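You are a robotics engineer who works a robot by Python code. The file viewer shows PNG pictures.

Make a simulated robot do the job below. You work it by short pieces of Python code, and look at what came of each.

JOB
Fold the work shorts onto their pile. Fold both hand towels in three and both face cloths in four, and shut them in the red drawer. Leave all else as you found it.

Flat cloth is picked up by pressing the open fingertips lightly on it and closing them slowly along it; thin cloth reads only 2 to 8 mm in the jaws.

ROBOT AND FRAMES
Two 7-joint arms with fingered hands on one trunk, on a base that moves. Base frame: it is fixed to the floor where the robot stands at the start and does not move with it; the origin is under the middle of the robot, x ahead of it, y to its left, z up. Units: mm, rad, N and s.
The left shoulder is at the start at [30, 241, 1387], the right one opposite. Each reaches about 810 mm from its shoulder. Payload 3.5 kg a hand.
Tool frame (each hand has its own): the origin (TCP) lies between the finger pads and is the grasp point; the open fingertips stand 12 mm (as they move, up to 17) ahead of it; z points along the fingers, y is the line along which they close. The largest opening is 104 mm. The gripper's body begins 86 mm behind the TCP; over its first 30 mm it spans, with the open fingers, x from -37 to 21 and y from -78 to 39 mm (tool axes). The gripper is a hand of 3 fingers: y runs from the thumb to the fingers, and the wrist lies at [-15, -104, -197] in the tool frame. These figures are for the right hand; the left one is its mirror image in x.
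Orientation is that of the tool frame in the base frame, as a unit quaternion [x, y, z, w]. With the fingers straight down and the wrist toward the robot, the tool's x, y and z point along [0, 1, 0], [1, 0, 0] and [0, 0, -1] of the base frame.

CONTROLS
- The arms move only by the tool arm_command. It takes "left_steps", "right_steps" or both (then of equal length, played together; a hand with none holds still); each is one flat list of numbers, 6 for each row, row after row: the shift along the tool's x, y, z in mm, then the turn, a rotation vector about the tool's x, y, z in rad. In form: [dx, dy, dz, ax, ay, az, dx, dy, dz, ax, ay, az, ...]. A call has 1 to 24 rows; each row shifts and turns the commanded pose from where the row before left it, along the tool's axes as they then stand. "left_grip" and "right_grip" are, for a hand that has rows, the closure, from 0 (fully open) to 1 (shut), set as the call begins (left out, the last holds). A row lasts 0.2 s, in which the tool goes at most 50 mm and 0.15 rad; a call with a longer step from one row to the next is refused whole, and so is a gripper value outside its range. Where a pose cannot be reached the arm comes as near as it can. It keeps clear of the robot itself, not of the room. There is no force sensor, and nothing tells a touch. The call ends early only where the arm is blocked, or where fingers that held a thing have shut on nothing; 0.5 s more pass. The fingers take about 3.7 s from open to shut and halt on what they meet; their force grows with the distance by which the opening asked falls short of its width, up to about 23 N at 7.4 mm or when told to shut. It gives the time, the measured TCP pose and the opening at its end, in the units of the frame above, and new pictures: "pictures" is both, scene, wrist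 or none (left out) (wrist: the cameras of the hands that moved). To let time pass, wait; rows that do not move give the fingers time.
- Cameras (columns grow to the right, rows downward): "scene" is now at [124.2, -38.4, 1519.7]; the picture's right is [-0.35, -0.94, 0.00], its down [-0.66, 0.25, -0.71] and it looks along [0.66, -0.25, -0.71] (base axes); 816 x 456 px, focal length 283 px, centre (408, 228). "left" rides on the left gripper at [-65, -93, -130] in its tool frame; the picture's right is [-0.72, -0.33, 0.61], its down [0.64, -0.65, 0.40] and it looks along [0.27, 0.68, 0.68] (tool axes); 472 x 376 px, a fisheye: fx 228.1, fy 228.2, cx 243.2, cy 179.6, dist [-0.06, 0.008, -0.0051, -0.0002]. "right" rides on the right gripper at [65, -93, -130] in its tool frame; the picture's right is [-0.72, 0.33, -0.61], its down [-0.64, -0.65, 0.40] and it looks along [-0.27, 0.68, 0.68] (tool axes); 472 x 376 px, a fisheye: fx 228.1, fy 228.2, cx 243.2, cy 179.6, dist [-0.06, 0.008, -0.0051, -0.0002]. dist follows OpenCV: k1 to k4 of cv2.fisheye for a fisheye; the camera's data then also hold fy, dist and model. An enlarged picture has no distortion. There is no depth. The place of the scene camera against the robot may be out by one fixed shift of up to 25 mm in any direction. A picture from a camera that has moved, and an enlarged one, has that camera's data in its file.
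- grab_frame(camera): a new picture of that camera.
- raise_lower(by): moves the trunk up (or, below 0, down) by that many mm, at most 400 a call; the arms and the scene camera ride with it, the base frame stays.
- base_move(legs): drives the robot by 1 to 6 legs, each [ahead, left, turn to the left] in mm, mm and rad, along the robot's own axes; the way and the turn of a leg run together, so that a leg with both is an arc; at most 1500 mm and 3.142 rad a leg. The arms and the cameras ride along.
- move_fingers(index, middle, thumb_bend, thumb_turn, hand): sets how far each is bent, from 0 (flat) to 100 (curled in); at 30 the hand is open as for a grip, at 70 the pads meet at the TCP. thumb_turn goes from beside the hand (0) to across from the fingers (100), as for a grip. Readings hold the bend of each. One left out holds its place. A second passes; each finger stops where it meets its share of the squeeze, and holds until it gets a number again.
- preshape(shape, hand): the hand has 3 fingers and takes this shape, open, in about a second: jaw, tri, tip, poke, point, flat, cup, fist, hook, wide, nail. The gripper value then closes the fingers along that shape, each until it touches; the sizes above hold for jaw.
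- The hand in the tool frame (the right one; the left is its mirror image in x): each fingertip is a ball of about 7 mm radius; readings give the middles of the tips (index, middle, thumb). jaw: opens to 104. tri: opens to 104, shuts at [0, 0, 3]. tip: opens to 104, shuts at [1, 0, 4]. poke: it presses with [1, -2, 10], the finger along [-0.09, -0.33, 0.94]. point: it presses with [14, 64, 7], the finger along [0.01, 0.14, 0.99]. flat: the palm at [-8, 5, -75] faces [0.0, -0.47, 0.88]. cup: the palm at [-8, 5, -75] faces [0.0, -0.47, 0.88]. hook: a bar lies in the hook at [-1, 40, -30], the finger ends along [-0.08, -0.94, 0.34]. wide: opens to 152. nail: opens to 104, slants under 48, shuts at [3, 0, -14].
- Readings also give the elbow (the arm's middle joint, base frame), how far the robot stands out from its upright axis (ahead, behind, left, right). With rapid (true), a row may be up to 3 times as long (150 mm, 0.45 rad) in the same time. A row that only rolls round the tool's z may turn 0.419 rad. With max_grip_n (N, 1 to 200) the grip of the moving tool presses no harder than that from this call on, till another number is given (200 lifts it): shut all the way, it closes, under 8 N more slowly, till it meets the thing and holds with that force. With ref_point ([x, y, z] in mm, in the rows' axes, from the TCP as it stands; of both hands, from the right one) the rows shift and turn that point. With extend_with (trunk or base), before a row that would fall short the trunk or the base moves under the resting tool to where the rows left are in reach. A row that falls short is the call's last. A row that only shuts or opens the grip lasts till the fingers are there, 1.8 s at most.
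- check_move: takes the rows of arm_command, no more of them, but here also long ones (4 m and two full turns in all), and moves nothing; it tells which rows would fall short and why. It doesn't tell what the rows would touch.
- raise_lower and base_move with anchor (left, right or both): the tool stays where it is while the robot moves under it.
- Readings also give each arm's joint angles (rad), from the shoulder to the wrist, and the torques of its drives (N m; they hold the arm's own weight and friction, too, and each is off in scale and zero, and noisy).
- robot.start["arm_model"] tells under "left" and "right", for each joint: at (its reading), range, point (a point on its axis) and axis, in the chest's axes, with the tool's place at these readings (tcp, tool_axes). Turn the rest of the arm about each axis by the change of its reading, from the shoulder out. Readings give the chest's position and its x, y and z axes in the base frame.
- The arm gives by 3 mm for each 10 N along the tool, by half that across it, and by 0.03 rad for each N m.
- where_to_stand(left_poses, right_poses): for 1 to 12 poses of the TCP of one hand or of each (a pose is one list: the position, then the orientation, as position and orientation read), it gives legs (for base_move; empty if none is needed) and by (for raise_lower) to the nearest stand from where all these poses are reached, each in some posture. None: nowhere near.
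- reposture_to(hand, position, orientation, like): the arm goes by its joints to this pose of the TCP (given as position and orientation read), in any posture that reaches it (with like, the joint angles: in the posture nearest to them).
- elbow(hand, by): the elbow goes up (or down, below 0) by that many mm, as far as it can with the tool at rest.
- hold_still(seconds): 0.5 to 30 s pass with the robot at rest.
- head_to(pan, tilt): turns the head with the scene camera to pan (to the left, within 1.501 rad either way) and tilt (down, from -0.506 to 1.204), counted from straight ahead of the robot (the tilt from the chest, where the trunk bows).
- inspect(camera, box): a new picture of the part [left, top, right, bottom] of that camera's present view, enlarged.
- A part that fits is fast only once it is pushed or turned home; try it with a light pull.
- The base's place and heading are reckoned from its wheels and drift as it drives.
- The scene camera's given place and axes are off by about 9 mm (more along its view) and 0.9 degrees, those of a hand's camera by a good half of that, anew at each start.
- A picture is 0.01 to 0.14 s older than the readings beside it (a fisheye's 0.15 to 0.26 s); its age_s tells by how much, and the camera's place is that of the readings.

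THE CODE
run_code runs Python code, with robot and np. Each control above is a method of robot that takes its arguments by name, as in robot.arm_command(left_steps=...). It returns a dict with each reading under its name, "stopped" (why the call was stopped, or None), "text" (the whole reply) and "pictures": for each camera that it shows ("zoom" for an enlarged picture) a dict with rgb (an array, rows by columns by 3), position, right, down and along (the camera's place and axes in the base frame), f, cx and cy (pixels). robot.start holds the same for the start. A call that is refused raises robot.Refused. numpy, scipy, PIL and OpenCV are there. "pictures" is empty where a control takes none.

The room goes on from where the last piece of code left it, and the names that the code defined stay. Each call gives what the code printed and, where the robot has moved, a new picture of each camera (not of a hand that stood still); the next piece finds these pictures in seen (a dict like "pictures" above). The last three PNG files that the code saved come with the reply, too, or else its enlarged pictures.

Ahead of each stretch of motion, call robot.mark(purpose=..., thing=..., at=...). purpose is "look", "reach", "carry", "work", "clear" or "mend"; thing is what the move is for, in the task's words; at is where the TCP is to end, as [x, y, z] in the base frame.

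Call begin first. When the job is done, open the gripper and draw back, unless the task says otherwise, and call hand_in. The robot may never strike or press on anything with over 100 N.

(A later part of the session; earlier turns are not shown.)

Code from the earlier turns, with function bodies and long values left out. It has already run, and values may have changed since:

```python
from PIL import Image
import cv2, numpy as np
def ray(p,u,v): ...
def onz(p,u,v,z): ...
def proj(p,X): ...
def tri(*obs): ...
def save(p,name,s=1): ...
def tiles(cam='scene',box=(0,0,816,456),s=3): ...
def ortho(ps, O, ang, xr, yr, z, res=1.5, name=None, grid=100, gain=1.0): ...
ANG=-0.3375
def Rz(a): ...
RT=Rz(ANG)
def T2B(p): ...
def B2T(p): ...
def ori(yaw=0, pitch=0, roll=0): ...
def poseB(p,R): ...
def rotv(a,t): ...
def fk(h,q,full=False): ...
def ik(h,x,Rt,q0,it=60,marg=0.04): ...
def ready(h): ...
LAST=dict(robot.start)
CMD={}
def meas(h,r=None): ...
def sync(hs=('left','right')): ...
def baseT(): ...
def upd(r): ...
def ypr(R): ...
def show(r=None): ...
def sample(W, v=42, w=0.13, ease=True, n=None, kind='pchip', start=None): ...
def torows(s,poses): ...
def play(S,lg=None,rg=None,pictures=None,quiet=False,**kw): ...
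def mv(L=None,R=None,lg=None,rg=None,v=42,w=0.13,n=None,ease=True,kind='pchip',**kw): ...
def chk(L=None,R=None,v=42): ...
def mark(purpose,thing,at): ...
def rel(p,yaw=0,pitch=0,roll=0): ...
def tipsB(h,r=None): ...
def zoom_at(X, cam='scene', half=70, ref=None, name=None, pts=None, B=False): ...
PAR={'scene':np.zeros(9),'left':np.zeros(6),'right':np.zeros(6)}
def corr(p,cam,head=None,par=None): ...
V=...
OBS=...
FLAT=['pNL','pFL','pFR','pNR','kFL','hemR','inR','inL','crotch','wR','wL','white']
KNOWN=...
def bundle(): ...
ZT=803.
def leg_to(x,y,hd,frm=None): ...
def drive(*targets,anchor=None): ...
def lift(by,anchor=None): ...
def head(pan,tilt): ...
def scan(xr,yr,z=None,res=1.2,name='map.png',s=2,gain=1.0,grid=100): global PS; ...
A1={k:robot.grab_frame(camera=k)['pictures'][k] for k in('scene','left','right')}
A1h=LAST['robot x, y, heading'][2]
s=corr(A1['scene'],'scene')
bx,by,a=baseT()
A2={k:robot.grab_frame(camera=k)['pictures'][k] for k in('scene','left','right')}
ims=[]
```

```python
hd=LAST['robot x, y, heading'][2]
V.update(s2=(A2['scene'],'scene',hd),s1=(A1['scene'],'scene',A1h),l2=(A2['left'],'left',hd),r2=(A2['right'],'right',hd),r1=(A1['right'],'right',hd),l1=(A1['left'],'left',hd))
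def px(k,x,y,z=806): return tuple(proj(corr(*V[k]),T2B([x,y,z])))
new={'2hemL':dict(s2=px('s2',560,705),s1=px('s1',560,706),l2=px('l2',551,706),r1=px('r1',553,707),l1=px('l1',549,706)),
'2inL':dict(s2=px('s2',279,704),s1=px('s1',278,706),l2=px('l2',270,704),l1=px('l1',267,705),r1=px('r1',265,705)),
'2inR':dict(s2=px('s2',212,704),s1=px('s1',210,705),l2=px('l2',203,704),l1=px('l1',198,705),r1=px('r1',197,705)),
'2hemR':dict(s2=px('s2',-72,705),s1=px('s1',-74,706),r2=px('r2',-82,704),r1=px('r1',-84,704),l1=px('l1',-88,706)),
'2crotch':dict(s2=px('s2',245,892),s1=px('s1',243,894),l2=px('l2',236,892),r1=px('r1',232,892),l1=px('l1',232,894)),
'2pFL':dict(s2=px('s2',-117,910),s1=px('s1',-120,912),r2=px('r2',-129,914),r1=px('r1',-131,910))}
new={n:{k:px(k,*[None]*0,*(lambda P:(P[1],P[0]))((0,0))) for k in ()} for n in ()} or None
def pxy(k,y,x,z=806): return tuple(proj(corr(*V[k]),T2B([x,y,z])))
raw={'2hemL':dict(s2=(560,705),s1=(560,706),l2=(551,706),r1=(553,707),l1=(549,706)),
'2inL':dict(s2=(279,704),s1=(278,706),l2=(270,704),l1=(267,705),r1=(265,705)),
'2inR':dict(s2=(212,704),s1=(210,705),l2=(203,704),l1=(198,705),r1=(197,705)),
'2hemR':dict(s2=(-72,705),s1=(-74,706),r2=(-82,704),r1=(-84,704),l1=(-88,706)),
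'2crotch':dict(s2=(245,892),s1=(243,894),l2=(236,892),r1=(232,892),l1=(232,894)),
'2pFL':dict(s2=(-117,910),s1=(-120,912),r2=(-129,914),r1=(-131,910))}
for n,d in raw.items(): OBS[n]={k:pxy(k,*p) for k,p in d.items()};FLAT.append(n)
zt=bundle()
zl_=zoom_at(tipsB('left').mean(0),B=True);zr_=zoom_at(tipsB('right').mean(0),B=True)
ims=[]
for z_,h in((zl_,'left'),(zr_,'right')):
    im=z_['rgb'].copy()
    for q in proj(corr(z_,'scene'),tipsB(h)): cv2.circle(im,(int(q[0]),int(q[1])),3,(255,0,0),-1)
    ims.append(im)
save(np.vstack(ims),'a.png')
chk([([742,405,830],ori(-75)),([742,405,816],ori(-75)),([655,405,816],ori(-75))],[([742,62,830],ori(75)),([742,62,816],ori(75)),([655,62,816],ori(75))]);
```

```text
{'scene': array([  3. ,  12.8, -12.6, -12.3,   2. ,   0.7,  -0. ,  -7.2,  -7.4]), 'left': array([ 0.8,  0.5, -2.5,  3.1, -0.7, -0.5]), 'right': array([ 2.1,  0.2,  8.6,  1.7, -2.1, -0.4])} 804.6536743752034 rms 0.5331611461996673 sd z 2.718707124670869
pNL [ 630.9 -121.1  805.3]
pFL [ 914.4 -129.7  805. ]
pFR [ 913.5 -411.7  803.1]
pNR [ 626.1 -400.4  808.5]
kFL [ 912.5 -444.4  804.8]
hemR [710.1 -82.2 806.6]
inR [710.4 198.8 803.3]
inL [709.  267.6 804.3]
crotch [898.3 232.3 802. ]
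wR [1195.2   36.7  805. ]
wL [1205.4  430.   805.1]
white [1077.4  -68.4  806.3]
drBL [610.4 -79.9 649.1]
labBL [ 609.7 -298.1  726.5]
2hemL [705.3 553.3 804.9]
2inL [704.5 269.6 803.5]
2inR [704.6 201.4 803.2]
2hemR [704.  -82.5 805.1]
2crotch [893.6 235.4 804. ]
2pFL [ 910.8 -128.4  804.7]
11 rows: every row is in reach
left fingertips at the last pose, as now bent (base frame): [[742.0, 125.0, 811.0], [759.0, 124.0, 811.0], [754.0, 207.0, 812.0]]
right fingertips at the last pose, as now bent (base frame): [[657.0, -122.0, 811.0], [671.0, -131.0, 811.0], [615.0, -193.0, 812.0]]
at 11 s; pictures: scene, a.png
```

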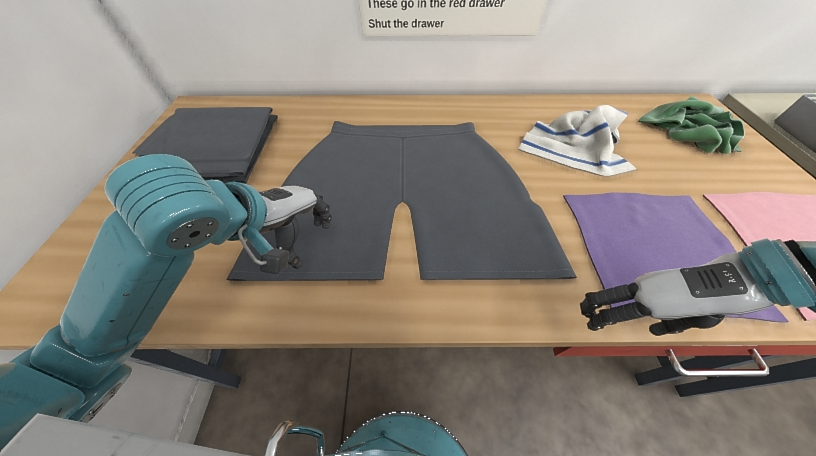

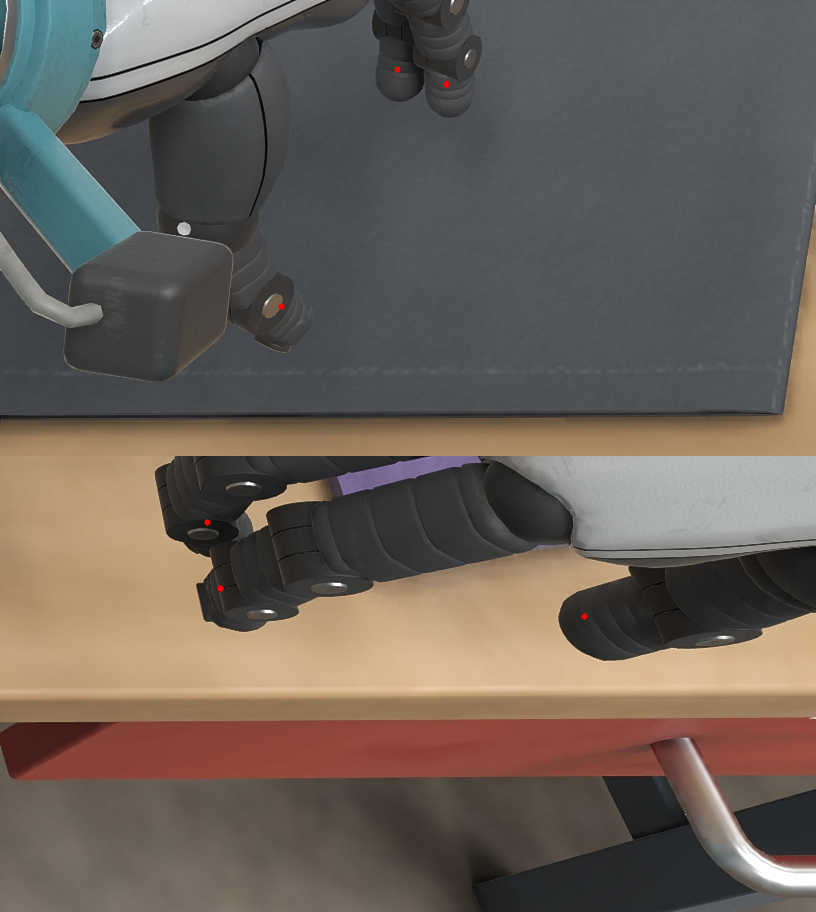

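```python
V.update(c3=(zl_,'scene',hd),c4=(zr_,'scene',hd));tl=tipsB('left');tr=tipsB('right')
print(proj(corr(zl_,'scene'),tl))
o=np.argsort(proj(corr(zl_,'scene'),tl[:2])[:,0])
KNOWN+=[('c3',tl[o[0]],(398,80),5),('c3',tl[o[1]],(448,94),5),('c3',tl[2],(290,324),7),('c4',tr[2],(592,166),6)]
import io,contextlib
with contextlib.redirect_stdout(io.StringIO()): zt=bundle()
print(zt,PAR)
mark('reach','work shorts',[742,62,815])
r=mv([([742,405,850],ori(-75)),([742,405,826],ori(-75))],[([735,55,850],ori(75)),([742,62,826],ori(75))],quiet=True)
print(LAST['left_joint torques'],LAST['right_joint torques'],LAST['left_fingertips'],LAST['right_fingertips'])
show()
r=mv([([742,405,814],ori(-75))],[([742,62,814],ori(75))],v=6)
print(LAST['left_joint torques'],LAST['right_joint torques'],LAST['left_fingertips'],LAST['right_fingertips'])
```

```text
[[446.6  84.3]
 [397.9  69.1]
 [281.1 306.1]]
805.6436633559834 {'scene': array([  5.5,   9.9, -13.7, -10.9,   2.7,   2.2,  -0.7,  -3.9, -10. ]), 'left': array([-0.5,  0.1, -2.2,  5. , -0.6,  0.9]), 'right': array([ 2.7, -0.4,  7.8,  0.9, -1. , -0.1])}
[5.62, 5.28, 3.16, 2.22, 0.31, 0.62, 0.09] [10.17, 2.54, 4.68, 3.65, 0.34, 0.5, 0.05] [[-5.4, 40.8, 4.3], [11.0, 41.0, 3.8], [-0.2, -41.9, 2.6]] [[5.3, 41.1, 3.7], [-10.8, 40.6, 3.4], [0.1, -41.1, 3.3]]
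t=13.0 base 310 251 -9.0 chest [ 367.9  242.2 1162.9] bow 0.165
  left [741.7 405.2 824.9] ypr [-75.2  -0.2   0.1] dev [-0.3  0.2 -1.1] open 66.7 elbow [516.9 677.4 952. ] q [0.32, 0.81, -0.27, 2.11, 1.21, -1.34, -0.55]
  right [741.9  61.7 824.4] ypr [74.8 -0.1  0.1] dev [-0.1 -0.3 -1.6] open 69.6 elbow [ 492. -176.  960.] q [0.78, 0.6, -0.71, 1.8, 1.27, -1.37, -0.7]
t=14.1 base 310 251 -9.0 chest [ 367.6  242.2 1163.2] bow 0.164
  left [741.8 405.3 813.9] ypr [-75.1  -0.2   0.1] dev [-0.2  0.3 -0.1] open 66.7 elbow [511.9 673.5 947. ] q [0.3, 0.78, -0.26, 2.09, 1.19, -1.33, -0.58]
  right [742.7  61.6 812.8] ypr [74.8 -0.1 -0. ] dev [ 0.7 -0.4 -1.2] open 69.6 elbow [ 489.5 -174.8  957. ] q [0.76, 0.59, -0.72, 1.78, 1.26, -1.34, -0.72]
[4.7, 5.16, 2.69, 2.07, 0.19, 0.47, -0.01] [10.13, 2.04, 4.67, 3.68, 0.42, 0.37, 0.06] [[-5.4, 40.8, 4.3], [11.0, 41.0, 3.8], [-0.2, -41.9, 2.6]] [[5.3, 41.1, 3.7], [-10.8, 40.6, 3.4], [0.1, -41.1, 3.3]]
at 14 s; pictures: scene, right, left
```

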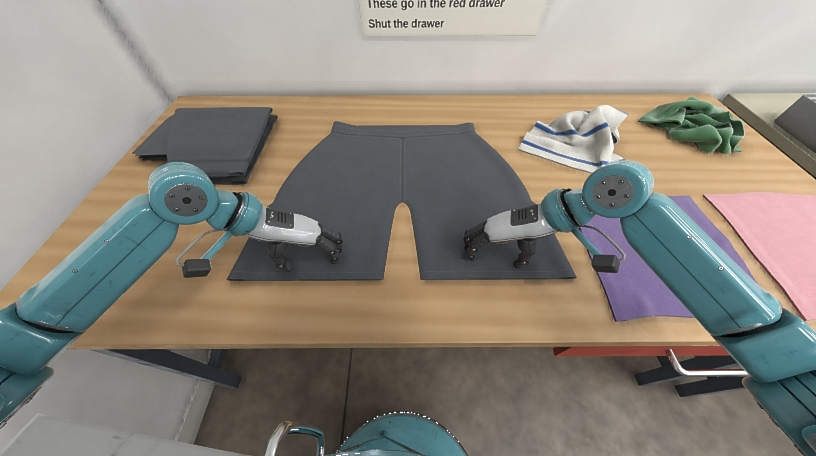

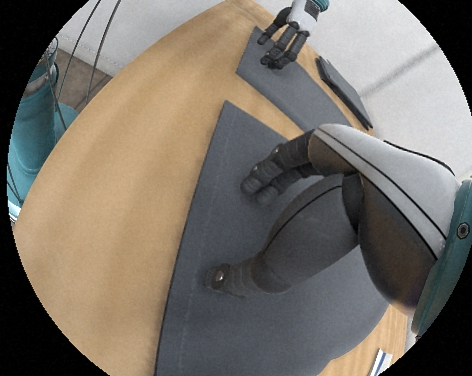

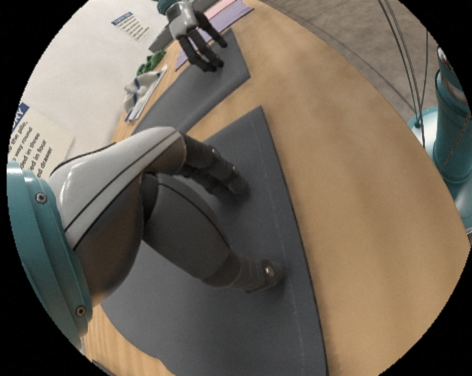

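```python
def tq(): print('  tq',LAST['left_joint torques'],LAST['right_joint torques'],'\n  tips',LAST['left_fingertips'],LAST['right_fingertips'])
mark('work','work shorts',[655,62,810])
r=mv([([742,405,810],ori(-75))],[([742,62,810],ori(75))],v=6);tq()
```

```text
t=14.8 base 310 251 -9.0 chest [ 367.   242.2 1163.4] bow 0.163
  left [742.1 404.6 812.8] ypr [-75.1   0.3  -0.1] dev [ 0.1 -0.4  2.8] open 65.3 elbow [512.2 672.5 946. ] q [0.29, 0.78, -0.26, 2.08, 1.19, -1.32, -0.58]
  right [742.6  61.8 811.4] ypr [74.8 -0.1 -0.1] dev [ 0.6 -0.2  1.4] open 69.3 elbow [ 488.2 -174.2  956. ] q [0.76, 0.59, -0.72, 1.77, 1.26, -1.34, -0.72]
  tq [3.38, 4.95, 1.44, 1.17, -0.43, -0.35, 0.01] [8.84, 2.37, 3.29, 2.64, -0.05, 0.07, 0.02] 
  tips [[-6.5, 40.8, 2.9], [10.9, 39.8, 2.9], [-0.2, -41.9, 2.6]] [[5.6, 39.4, 4.3], [-10.8, 40.6, 3.4], [0.1, -42.8, 2.5]]
at 15 s; pictures: scene
```

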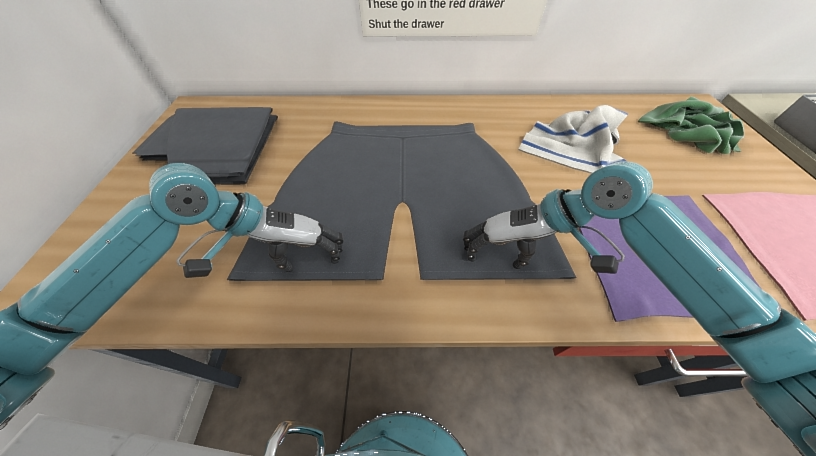

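```python
ZT=800.
r=mv([([657,405,810],ori(-75))],[([657,62,810],ori(75))],v=14);tq()
scan((550,1400),(-300,800),res=1.0);
```

```text
t=16.9 base 310 251 -9.0 chest [ 367.6  242.1 1163.2] bow 0.164
  left [659.  404.1 813.2] ypr [-75.    0.2   0. ] dev [ 2.  -0.9  3.2] open 45.5 elbow [451.3 704.2 962. ] q [-0.02, 0.88, -0.16, 2.38, 1.11, -1.23, -0.46]
  right [659.3  62.3 811.4] ypr [74.9 -0.  -0.3] dev [2.3 0.3 1.4] open 68.3 elbow [ 427.1 -208.3  956. ] q [0.56, 0.76, -0.69, 2.12, 1.21, -1.28, -0.58]
  tq [-0.49, 6.2, 0.75, 0.99, 0.24, -1.34, -0.02] [5.28, 3.83, 2.36, 2.0, 0.38, -0.52, 0.11] 
  tips [[-5.8, 29.0, 3.8], [10.2, 30.3, 3.1], [2.2, -31.2, 3.2]] [[5.9, 41.3, 4.2], [-9.7, 40.9, 3.7], [0.1, -42.8, 2.5]]
at 17 s; pictures: scene, right, left, map.png
```

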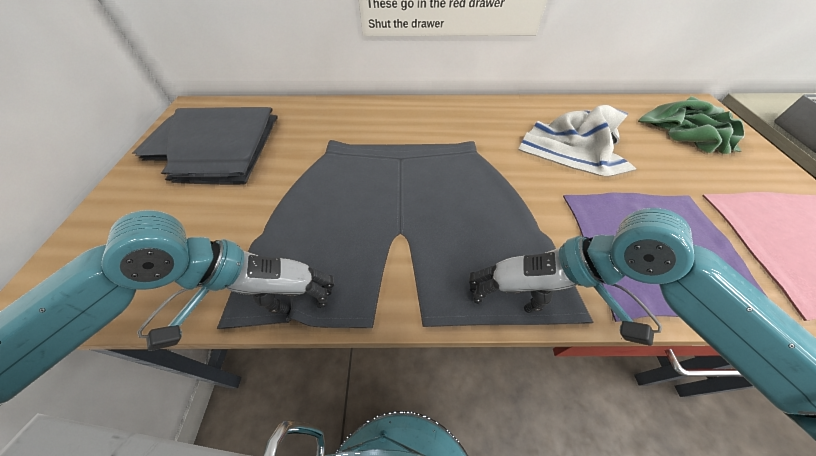

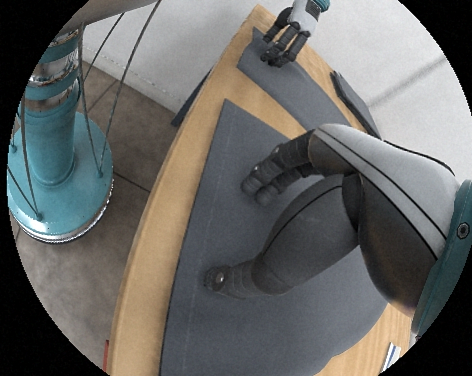

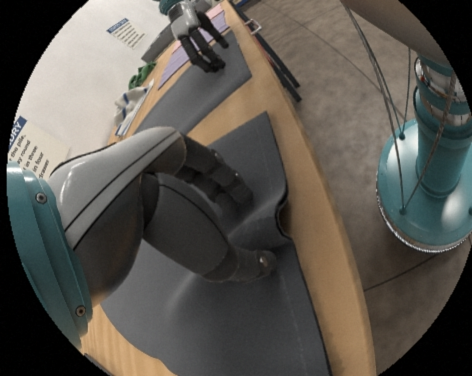

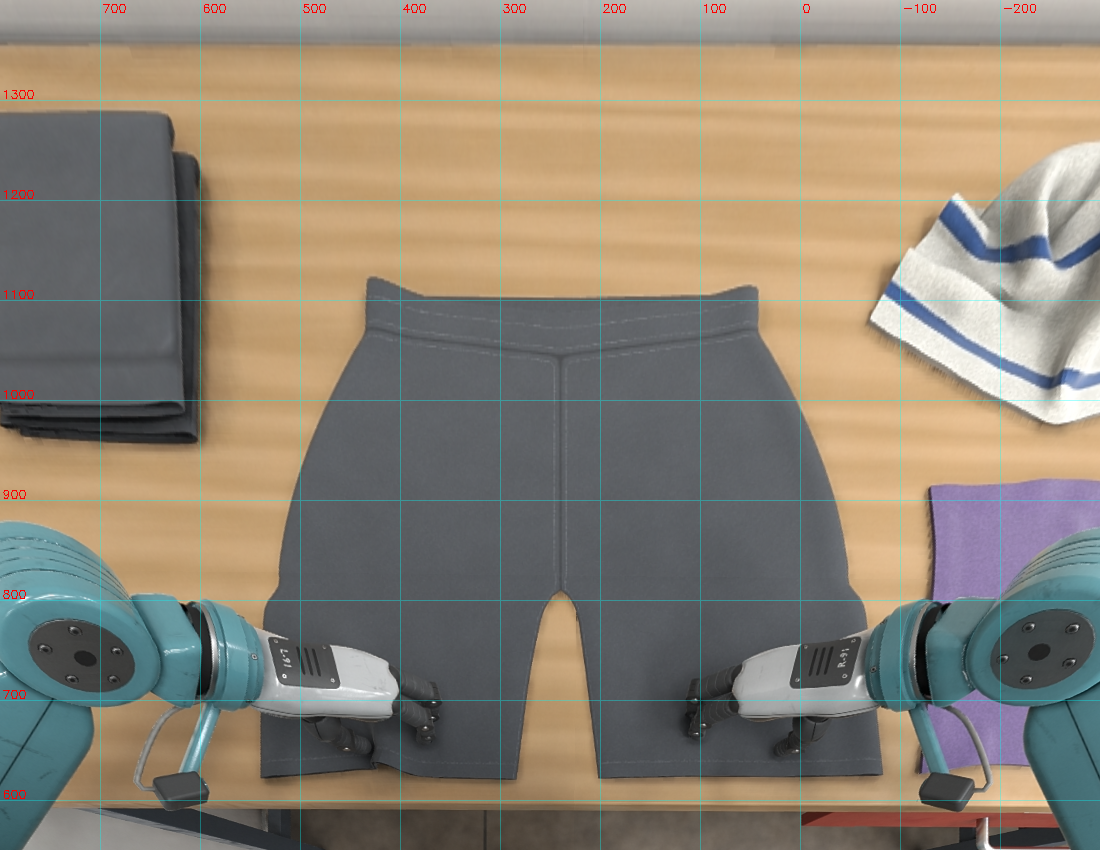

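```python
def xf(pose,stance):
    # a pose meant for the robot at stance, as it lies against the robot now
    bx,by,a=baseT();sx,sy,sh=stance;Q=Rz(a-np.radians(sh))
    return Q@(np.array(pose[0],float)-[sx,sy,0])+[bx,by,0],Q@pose[1]
def wrist(h,pose): return np.array(pose[0],float)+pose[1]@np.array([15 if h=='left' else -15,-104,-197.])
def shoulder(h,stance=None):
    bx,by,a=baseT();c=B2T(LAST['chest position']);C=RT.T@np.array(LAST['chest axes']).T
    s=c+C@np.array([20,240.5 if h=='left' else -240.5,0])
    if stance is None:return s
    return Rz(np.radians(stance[2])-a)@(s-[bx,by,0])+[stance[0],stance[1],0]
def robo(p,stance): return Rz(-np.radians(stance[2]))@(np.array(p,float)-[stance[0],stance[1],0])
def rep(h,pose,stance):
    w=wrist(h,pose);return '%s d=%.0f tcp %s wr %s'%(h[0],np.linalg.norm(w-shoulder(h,stance)),np.round(robo(pose[0],stance)[:2]),np.round(robo(w,stance)[:2]))
def rawchk(W):
    a={}
    for h,l in W.items(): a[h+'_steps']=torows(CMD[h],[(np.array(p,float),R) for p,R in l])
    r=robot.check_move(**a);print(r['text'].split('left fingertips')[0].split('right fingertips')[0][:700])
nS=([648,-62,811],ori(85));fS=([1088,63,811],ori(-75))
nE=([648,540,830],ori(90,-15));fE=([1088,425,830],ori(-85,25))
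for hdg,bx in((-45,370),(-55,370),(-60,350),(-50,340)):
    for y0,y1 in((280,600),(330,640)):
        print(hdg,bx,y0,y1,'|',rep('left',fS,(bx,y0,hdg)),rep('right',nS,(bx,y0,hdg)),'|',rep('left',fE,(bx,y1,hdg)),rep('right',nE,(bx,y1,hdg)))
```

```text
-45 370 280 600 | l d=553 tcp [661. 354.] wr [579. 419.] r d=481 tcp [438. -45.] wr [ 517. -115.] | l d=541 tcp [631. 384.] wr [505. 510.] r d=439 tcp [239. 154.] wr [285. 130.]
-45 370 330 640 | l d=576 tcp [697. 319.] wr [614. 384.] r d=506 tcp [474. -81.] wr [ 552. -151.] | l d=551 tcp [660. 356.] wr [533. 481.] r d=430 tcp [267. 126.] wr [313. 101.]
-55 370 280 600 | l d=523 tcp [590. 464.] wr [497. 513.] r d=523 tcp [440.  32.] wr [529. -24.] | l d=519 tcp [555. 488.] wr [409. 590.] r d=468 tcp [209. 193.] wr [258. 177.]
-55 370 330 640 | l d=543 tcp [631. 435.] wr [538. 485.] r d=548 tcp [481.   3.] wr [570. -52.] | l d=526 tcp [588. 465.] wr [442. 567.] r d=462 tcp [241. 170.] wr [290. 154.]
-60 350 280 600 | l d=529 tcp [557. 531.] wr [460. 572.] r d=560 tcp [445.  87.] wr [539.  40.] | l d=530 tcp [521. 552.] wr [366. 640.] r d=501 tcp [201. 228.] wr [251. 216.]
-60 350 330 640 | l d=546 tcp [600. 506.] wr [504. 547.] r d=585 tcp [488.  62.] wr [582.  15.] | l d=535 tcp [555. 532.] wr [401. 620.] r d=497 tcp [236. 208.] wr [286. 196.]
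-50 340 280 600 | l d=564 tcp [647. 434.] wr [559. 491.] r d=527 tcp [460.  16.] wr [544. -47.] | l d=557 tcp [615. 461.] wr [478. 575.] r d=482 tcp [244. 197.] wr [291. 177.]
-50 340 330 640 | l d=584 tcp [685. 401.] wr [597. 459.] r d=551 tcp [498. -16.] wr [582. -79.] | l d=565 tcp [646. 435.] wr [509. 549.] r d=475 tcp [275. 172.] wr [322. 151.]
at 17 s; pictures: none, as the robot has not moved
```

```python
SB=(385,295,-48)
up=lambda pose,dz:(np.array(pose[0],float)+[0,0,dz],pose[1])
SE=(385,630,-48)
rawchk({'left':[up(CMD['left'],60),xf(up(fS,70),SB),xf(fS,SB),xf(up(fE,80),SE),xf(fE,SE)],'right':[up(CMD['right'],60),xf(up(nS,70),SB),xf(nS,SB),xf(up(nE,150),SE),xf(nE,SE)]})
```

```text
every row is in reach
at 17 s; pictures: scene
```

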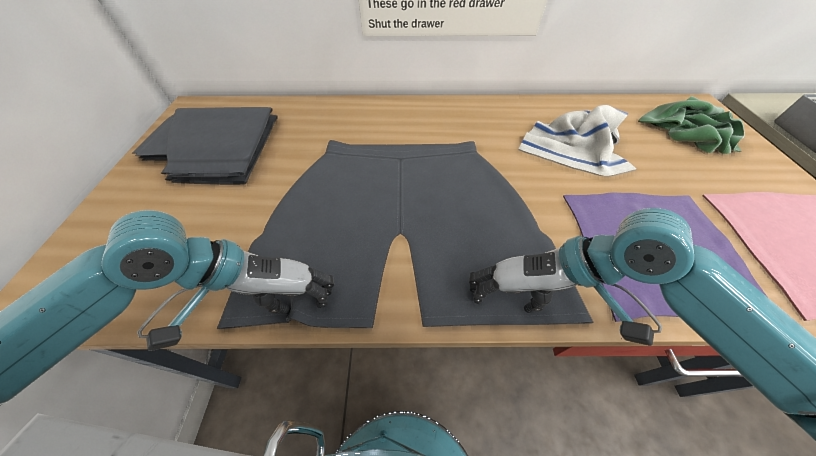

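```python
mark('reach','work shorts',[648,-62,880])
mv([([657,405,813],ori(-75))],[([657,62,813],ori(75))],lg=0.33,n=3,quiet=True)
mv([([665,408,860],ori(-70)),xf(up(fS,80),SB)],[([660,62,860],ori(80)),xf(up(nS,75),SB)],quiet=True)
r=drive(SB)
head(0.55,0.85)
scan((550,1250),(-300,700),res=0.9);
```

```text
t=25.2 base 383 293 -47.0 chest [ 424.   251.7 1162.5] bow 0.165
  left [1089.2   69.9  889. ] ypr [-74.7  -0.2   0.1] dev [0. 0. 0.] open 68.3 elbow [ 879.2  360.5 1018. ] q [1.03, 0.62, -0.34, 1.14, 0.99, -1.32, -0.46]
  right [650.8 -60.5 884.6] ypr [85.2  0.1  0.1] dev [0. 0. 0.] open 68.3 elbow [ 388.9 -153.9 1006. ] q [1.13, 0.28, -0.9, 1.46, 1.56, -1.77, -1.27]
at 26 s; pictures: scene, right, left, map.png
```

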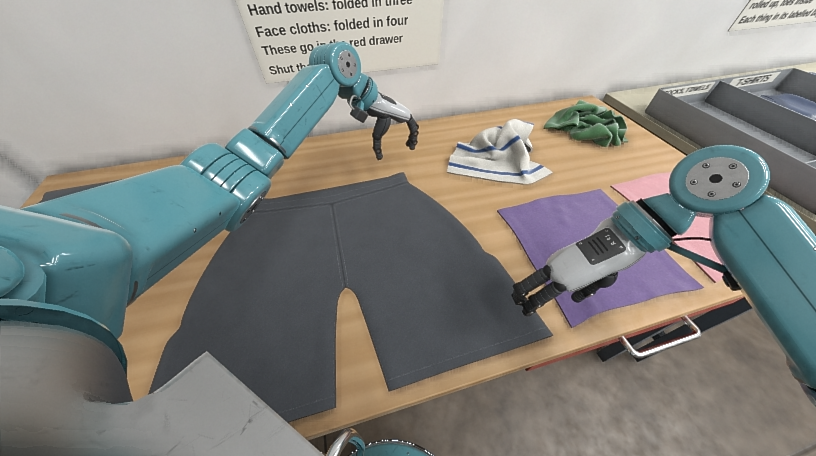

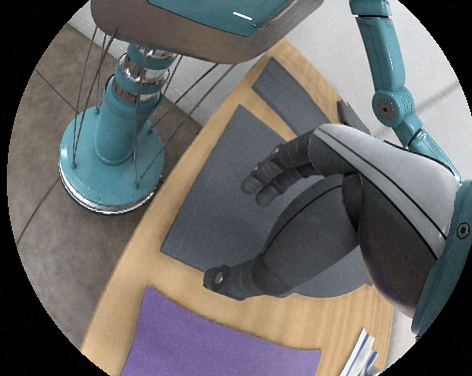

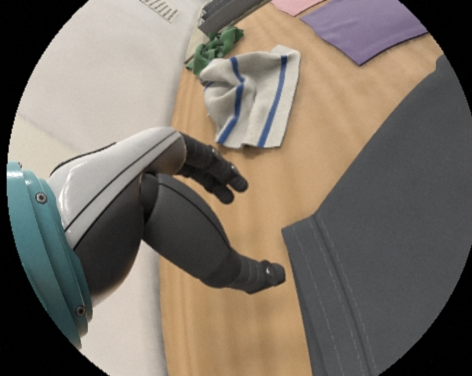

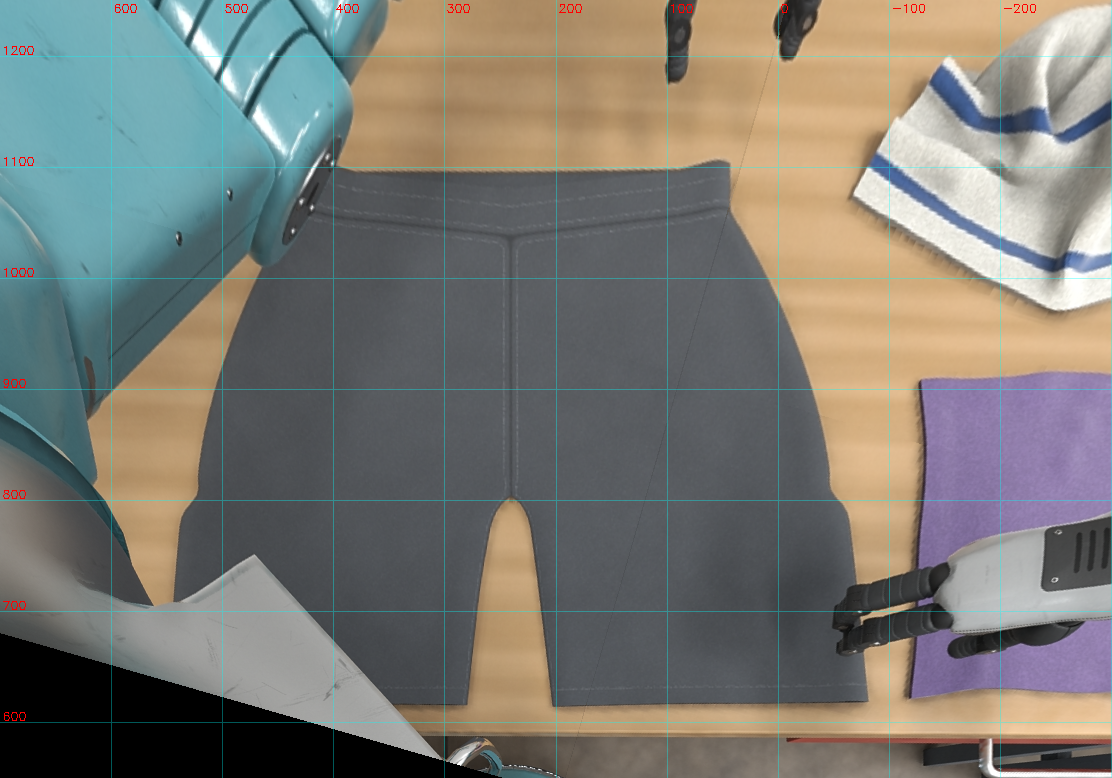

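```python
def hcam(h): return corr(robot.grab_frame(camera=h)['pictures'][h],h)
def hmap(h,c,half=90,z=None,res=0.4,name=None,grid=20,gain=1.0):
    z=ZT+4 if z is None else z
    p=hcam(h)
    ortho([p],(0,0),ANG,(c[0]-half,c[0]+half),(c[1]-half,c[1]+half),z,res=res,name='/tmp/t.png',grid=grid,gain=gain)
    im=np.array(Image.open('/tmp/t.png'))
    for t in tipsB(h):
        t=B2T(t);cv2.circle(im,(int((c[1]+half-t[1])/res),int((c[0]+half-t[0])/res)),int(7/res),(0,255,0),1)
    if name:save(im,name)
    return im
save(np.hstack([hmap('left',(1088,60)),hmap('right',(648,-60))]),'a.png')
```

```text
at 26 s; pictures: t.png, a.png
```

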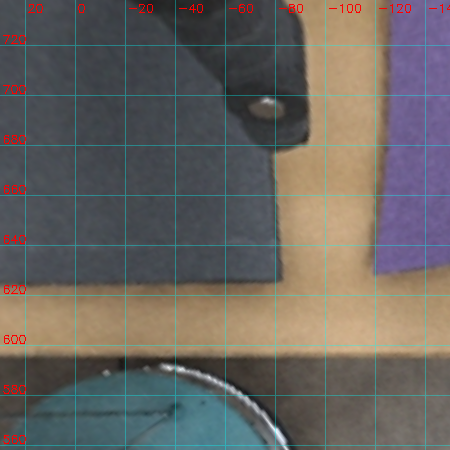

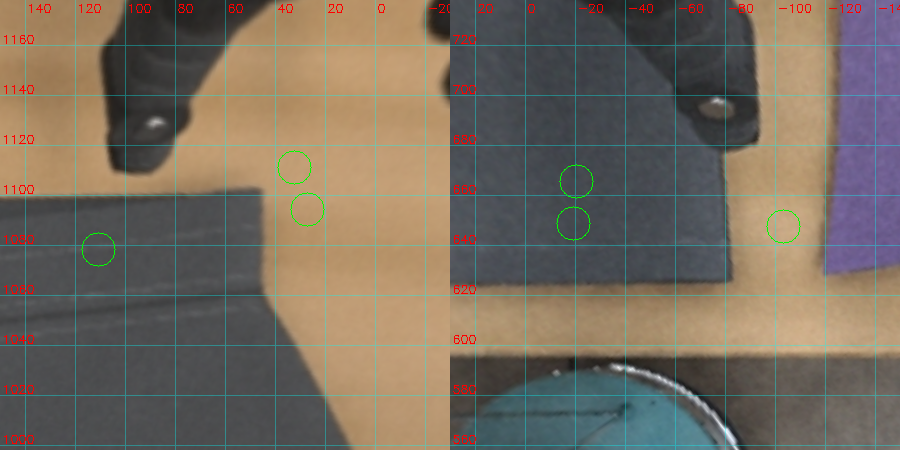

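```python
fS=([1078,67,809.5],ori(-82,-2.5));nS=([650,-59,809.5],ori(88,2.5))
mark('reach','work shorts',nS[0])
mv([up(fS,25),fS],[up(nS,25),nS],lg=0.52,rg=0.52,v=16,quiet=False)
def hold(n=1,lg=None,rg=None,hands=None,**kw):
    hs=hands or [h for h,g in(('left',lg),('right',rg)) if g is not None]
    return play({h:[CMD[h]]*n for h in hs},lg,rg,**kw)
save(np.hstack([hcam('left')['rgb'],hcam('right')['rgb']]),'a.png',1.5)
hold(10,lg=1,rg=1);tq()
def hz(h,half=75):
    c=(245,232) if h=='left' else (240,232)
    return robot.inspect(camera=h,box=[c[0]-half,c[1]-half,c[0]+half,c[1]+half])['pictures']['zoom']['rgb']
def both(name='b.png',g=1.5,half=75): save(np.clip(np.hstack([hz('left',half),hz('right',half)]).astype(float)*g,0,255).astype(np.uint8),name,1.3)
both()
```

```text
t=28.1 base 383 293 -47.0 chest [ 423.2  251.8 1162.8] bow 0.164
  left [1077.8   65.7  813.2] ypr [-81.7  -2.    0. ] dev [-0.2 -1.3  3.7] open 49.5 elbow [ 867.1  346.7 1001. ] q [0.99, 0.56, -0.37, 0.96, 1.03, -1.21, -0.7]
  right [649.7 -58.9 811.3] ypr [87.9  2.2 -0.3] dev [-0.3  0.1  1.8] open 49.8 elbow [ 383.3 -137.9  981. ] q [1.04, 0.25, -0.94, 1.32, 1.5, -1.69, -1.48]
t=32.6 base 383 293 -47.0 chest [ 423.4  251.8 1162.6] bow 0.164
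  left [1078.2   65.6  813.4] ypr [-82.1  -2.2   0.1] dev [ 0.2 -1.4  3.9] open 0.0 elbow [ 867.8  344.8 1003. ] q [1.0, 0.55, -0.37, 0.95, 1.03, -1.22, -0.71]
  right [650.5 -58.5 811.6] ypr [87.9  2.6 -0.2] dev [0.5 0.5 2.1] open 0.0 elbow [ 384.2 -137.5  981. ] q [1.04, 0.25, -0.94, 1.31, 1.5, -1.7, -1.49]
  tq [9.15, 3.28, 1.02, 1.57, -0.1, 0.24, -0.03] [10.92, 0.29, 2.99, 2.34, -0.01, -0.3, 0.04] 
  tips [[-6.0, -1.9, 3.3], [12.1, -1.6, 2.9], [-1.3, -17.2, 3.8]] [[5.7, 0.1, 3.3], [-12.5, 0.7, 4.4], [0.0, -12.4, 3.1]]
at 33 s; pictures: scene, right, left, a.png, b.png
```

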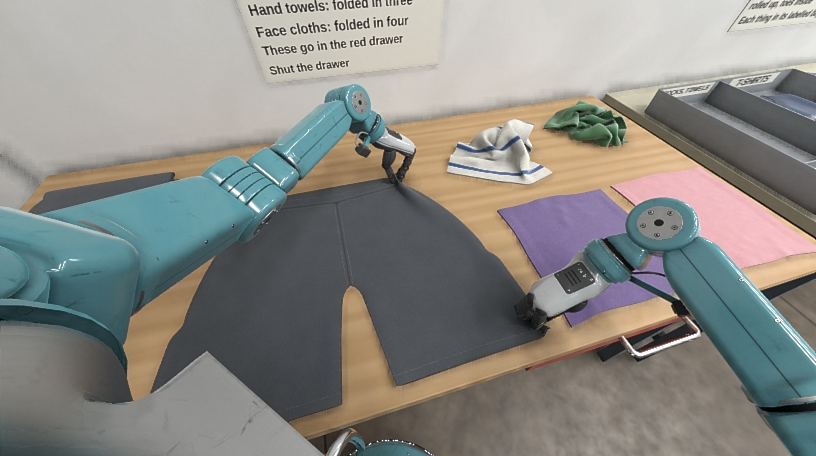

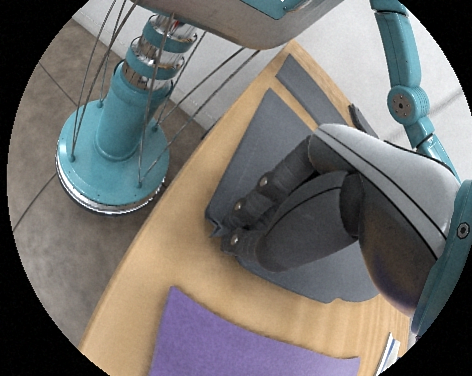

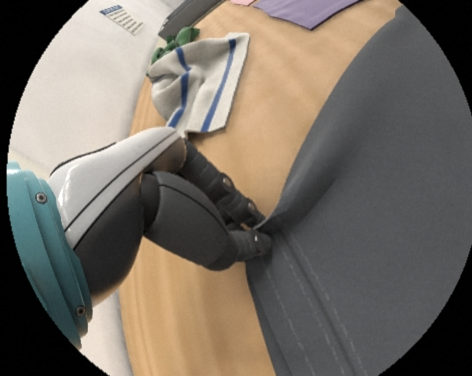

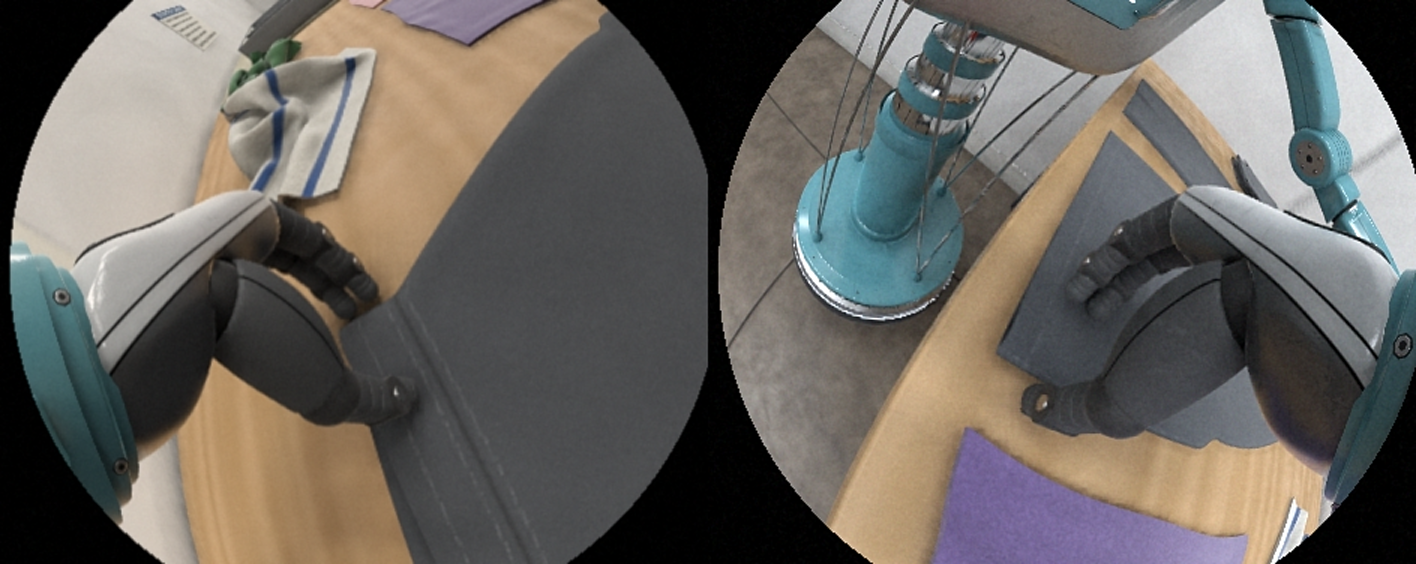

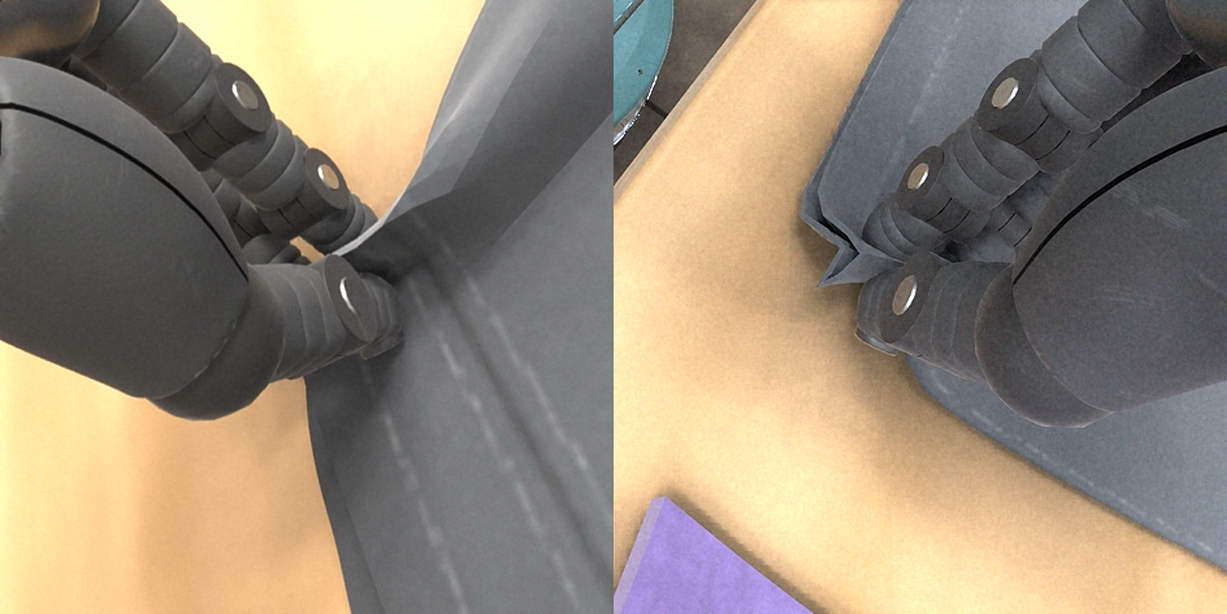

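```python
L1=[([1077,68,850],ori(-82,0)),([1074,81,895],ori(-82,0))]
R1=[([652,-35,890],ori(86,0)),([655,96,1005],ori(82,-8))]
b=baseT();SE=(b[0],b[1]+300,np.degrees(b[2]))
L2=[([1074,408,860],ori(-85,20)),([1076,420,826],ori(-86,30))]
R2=[([652,500,920],ori(85,-18)),([650,548,828],ori(88,-25))]
rawchk({'left':L1+[xf(p,SE) for p in L2],'right':R1+[xf(p,SE) for p in R2]})
```

```text
right hand would fall short: row 4 (row 4: the arm would meet the robot's body; short by 32.0 mm and 0.035 rad; the last pose is in reach with the trunk moved by 50.0 mm; with extend_with the robot looks for a place from which the rows are in reach)
at 33 s; pictures: scene
```

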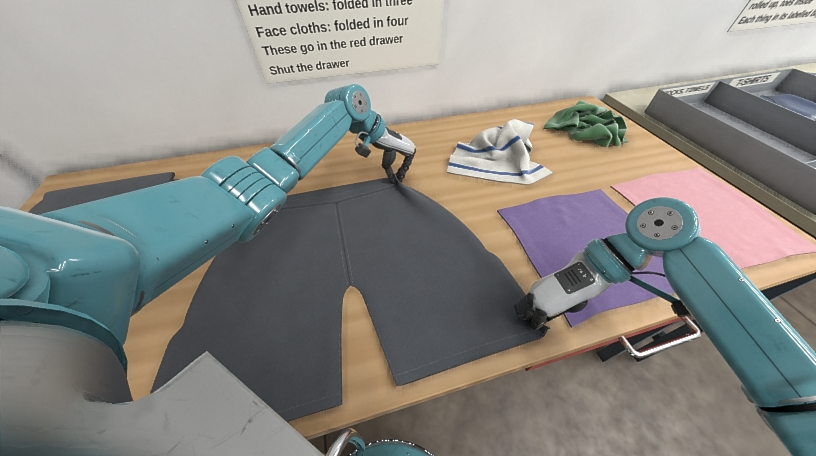

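```python
for SE in [(383,630,-47),(383,645,-47),(383,650,-51),(375,640,-50)]:
    print(SE);rawchk({'left':L1+[xf(p,SE) for p in L2],'right':R1+[xf(p,SE) for p in R2]})
    print([np.round(Rz(np.radians(SE[2])-b[2])@(np.array(p[-1][0])-[b[0],b[1],0])+[SE[0],SE[1],0]) for p in (L1,R1)])
```

```text
(383, 630, -47)
every row is in reach

[array([1074.,  418.,  895.]), array([ 655.,  433., 1005.])]
(383, 645, -47)
every row is in reach

[array([1074.,  433.,  895.]), array([ 655.,  448., 1005.])]
(383, 650, -51)
every row is in reach

[array([1058.,  391.,  895.]), array([ 641.,  435., 1005.])]
(375, 640, -50)
every row is in reach

[array([1054.,  392.,  895.]), array([ 637.,  429., 1005.])]
at 33 s; pictures: scene
```

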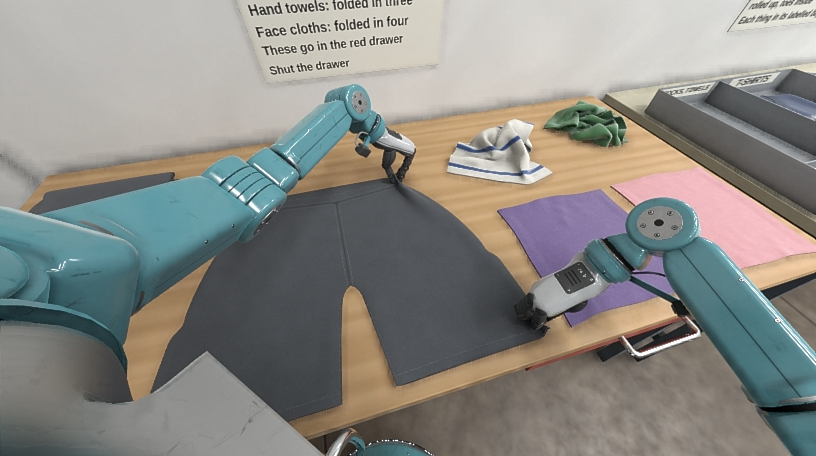

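```python
mark('work','work shorts',R2[-1][0])
r=mv(L1,R1,v=25);both(half=110)
```

```text
t=36.0 base 383 293 -47.0 chest [ 424.2  251.3 1162.7] bow 0.165
  left [1074.5   80.7  895. ] ypr [-82.1   0.1   0.1] dev [ 0.5 -0.3 -0. ] open 0.0 elbow [ 880.3  372.6 1016. ] q [1.0, 0.66, -0.31, 1.2, 1.07, -1.38, -0.57]
  right [ 655.6   95.8 1005.3] ypr [82.  -7.9  0.1] dev [ 0.6 -0.2  0.3] open 0.0 elbow [ 465.2 -138.8 1089. ] q [1.46, 0.06, -1.1, 1.79, 1.67, -1.64, -0.56]
at 36 s; pictures: scene, right, left, b.png
```

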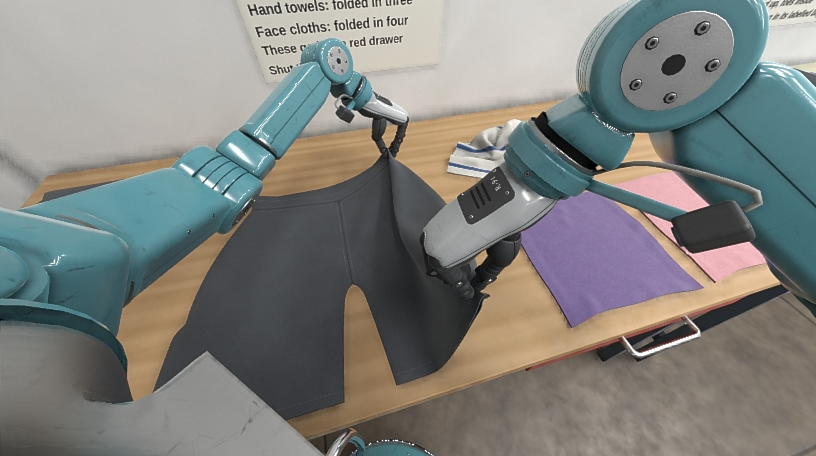

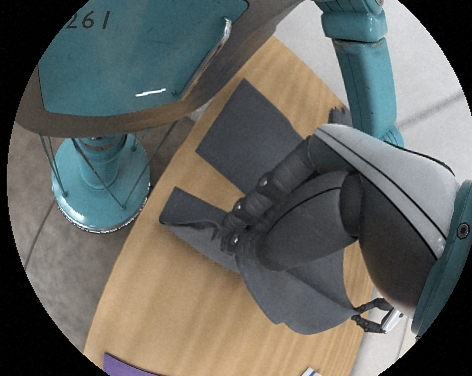

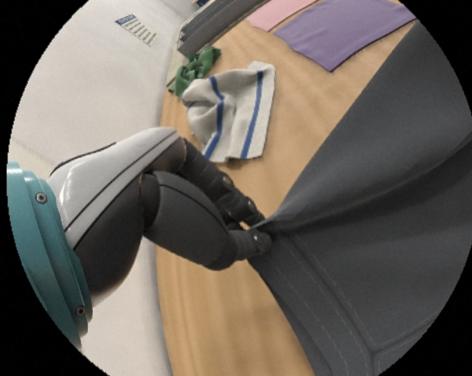

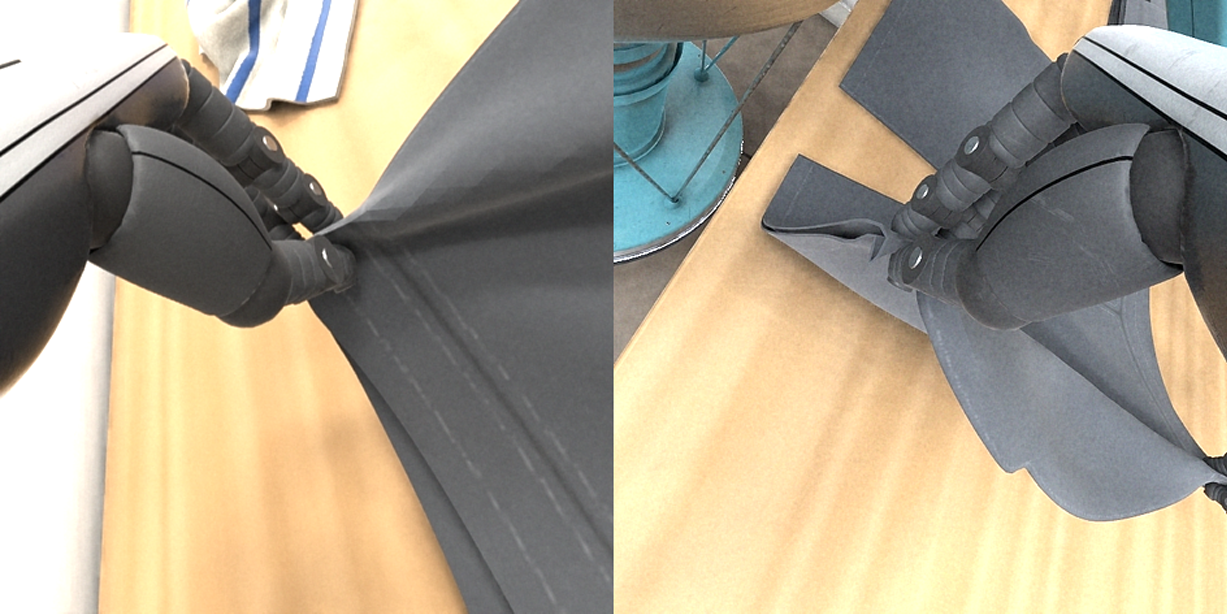

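```python
r=drive((391,648,-51.5))
head(0.5,0.95)
scan((550,1250),(50,750),res=0.9,gain=1.4);both(half=110)
```

```text
t=39.6 base 399 645 -51.1 chest [ 437.1  599.7 1162.7] bow 0.165
  left [1074.4  385.8  895. ] ypr [-86.    0.2   0.1] dev [0. 0. 0.] open 0.0 elbow [ 899.4  689.7 1016. ] q [1.0, 0.66, -0.31, 1.2, 1.07, -1.38, -0.57]
  right [ 657.7  428.9 1005.5] ypr [78.2 -7.9  0.1] dev [0. 0. 0.] open 0.0 elbow [ 451.8  207.3 1089. ] q [1.46, 0.06, -1.1, 1.79, 1.67, -1.64, -0.56]
at 41 s; pictures: scene, right, left, map.png, b.png
```

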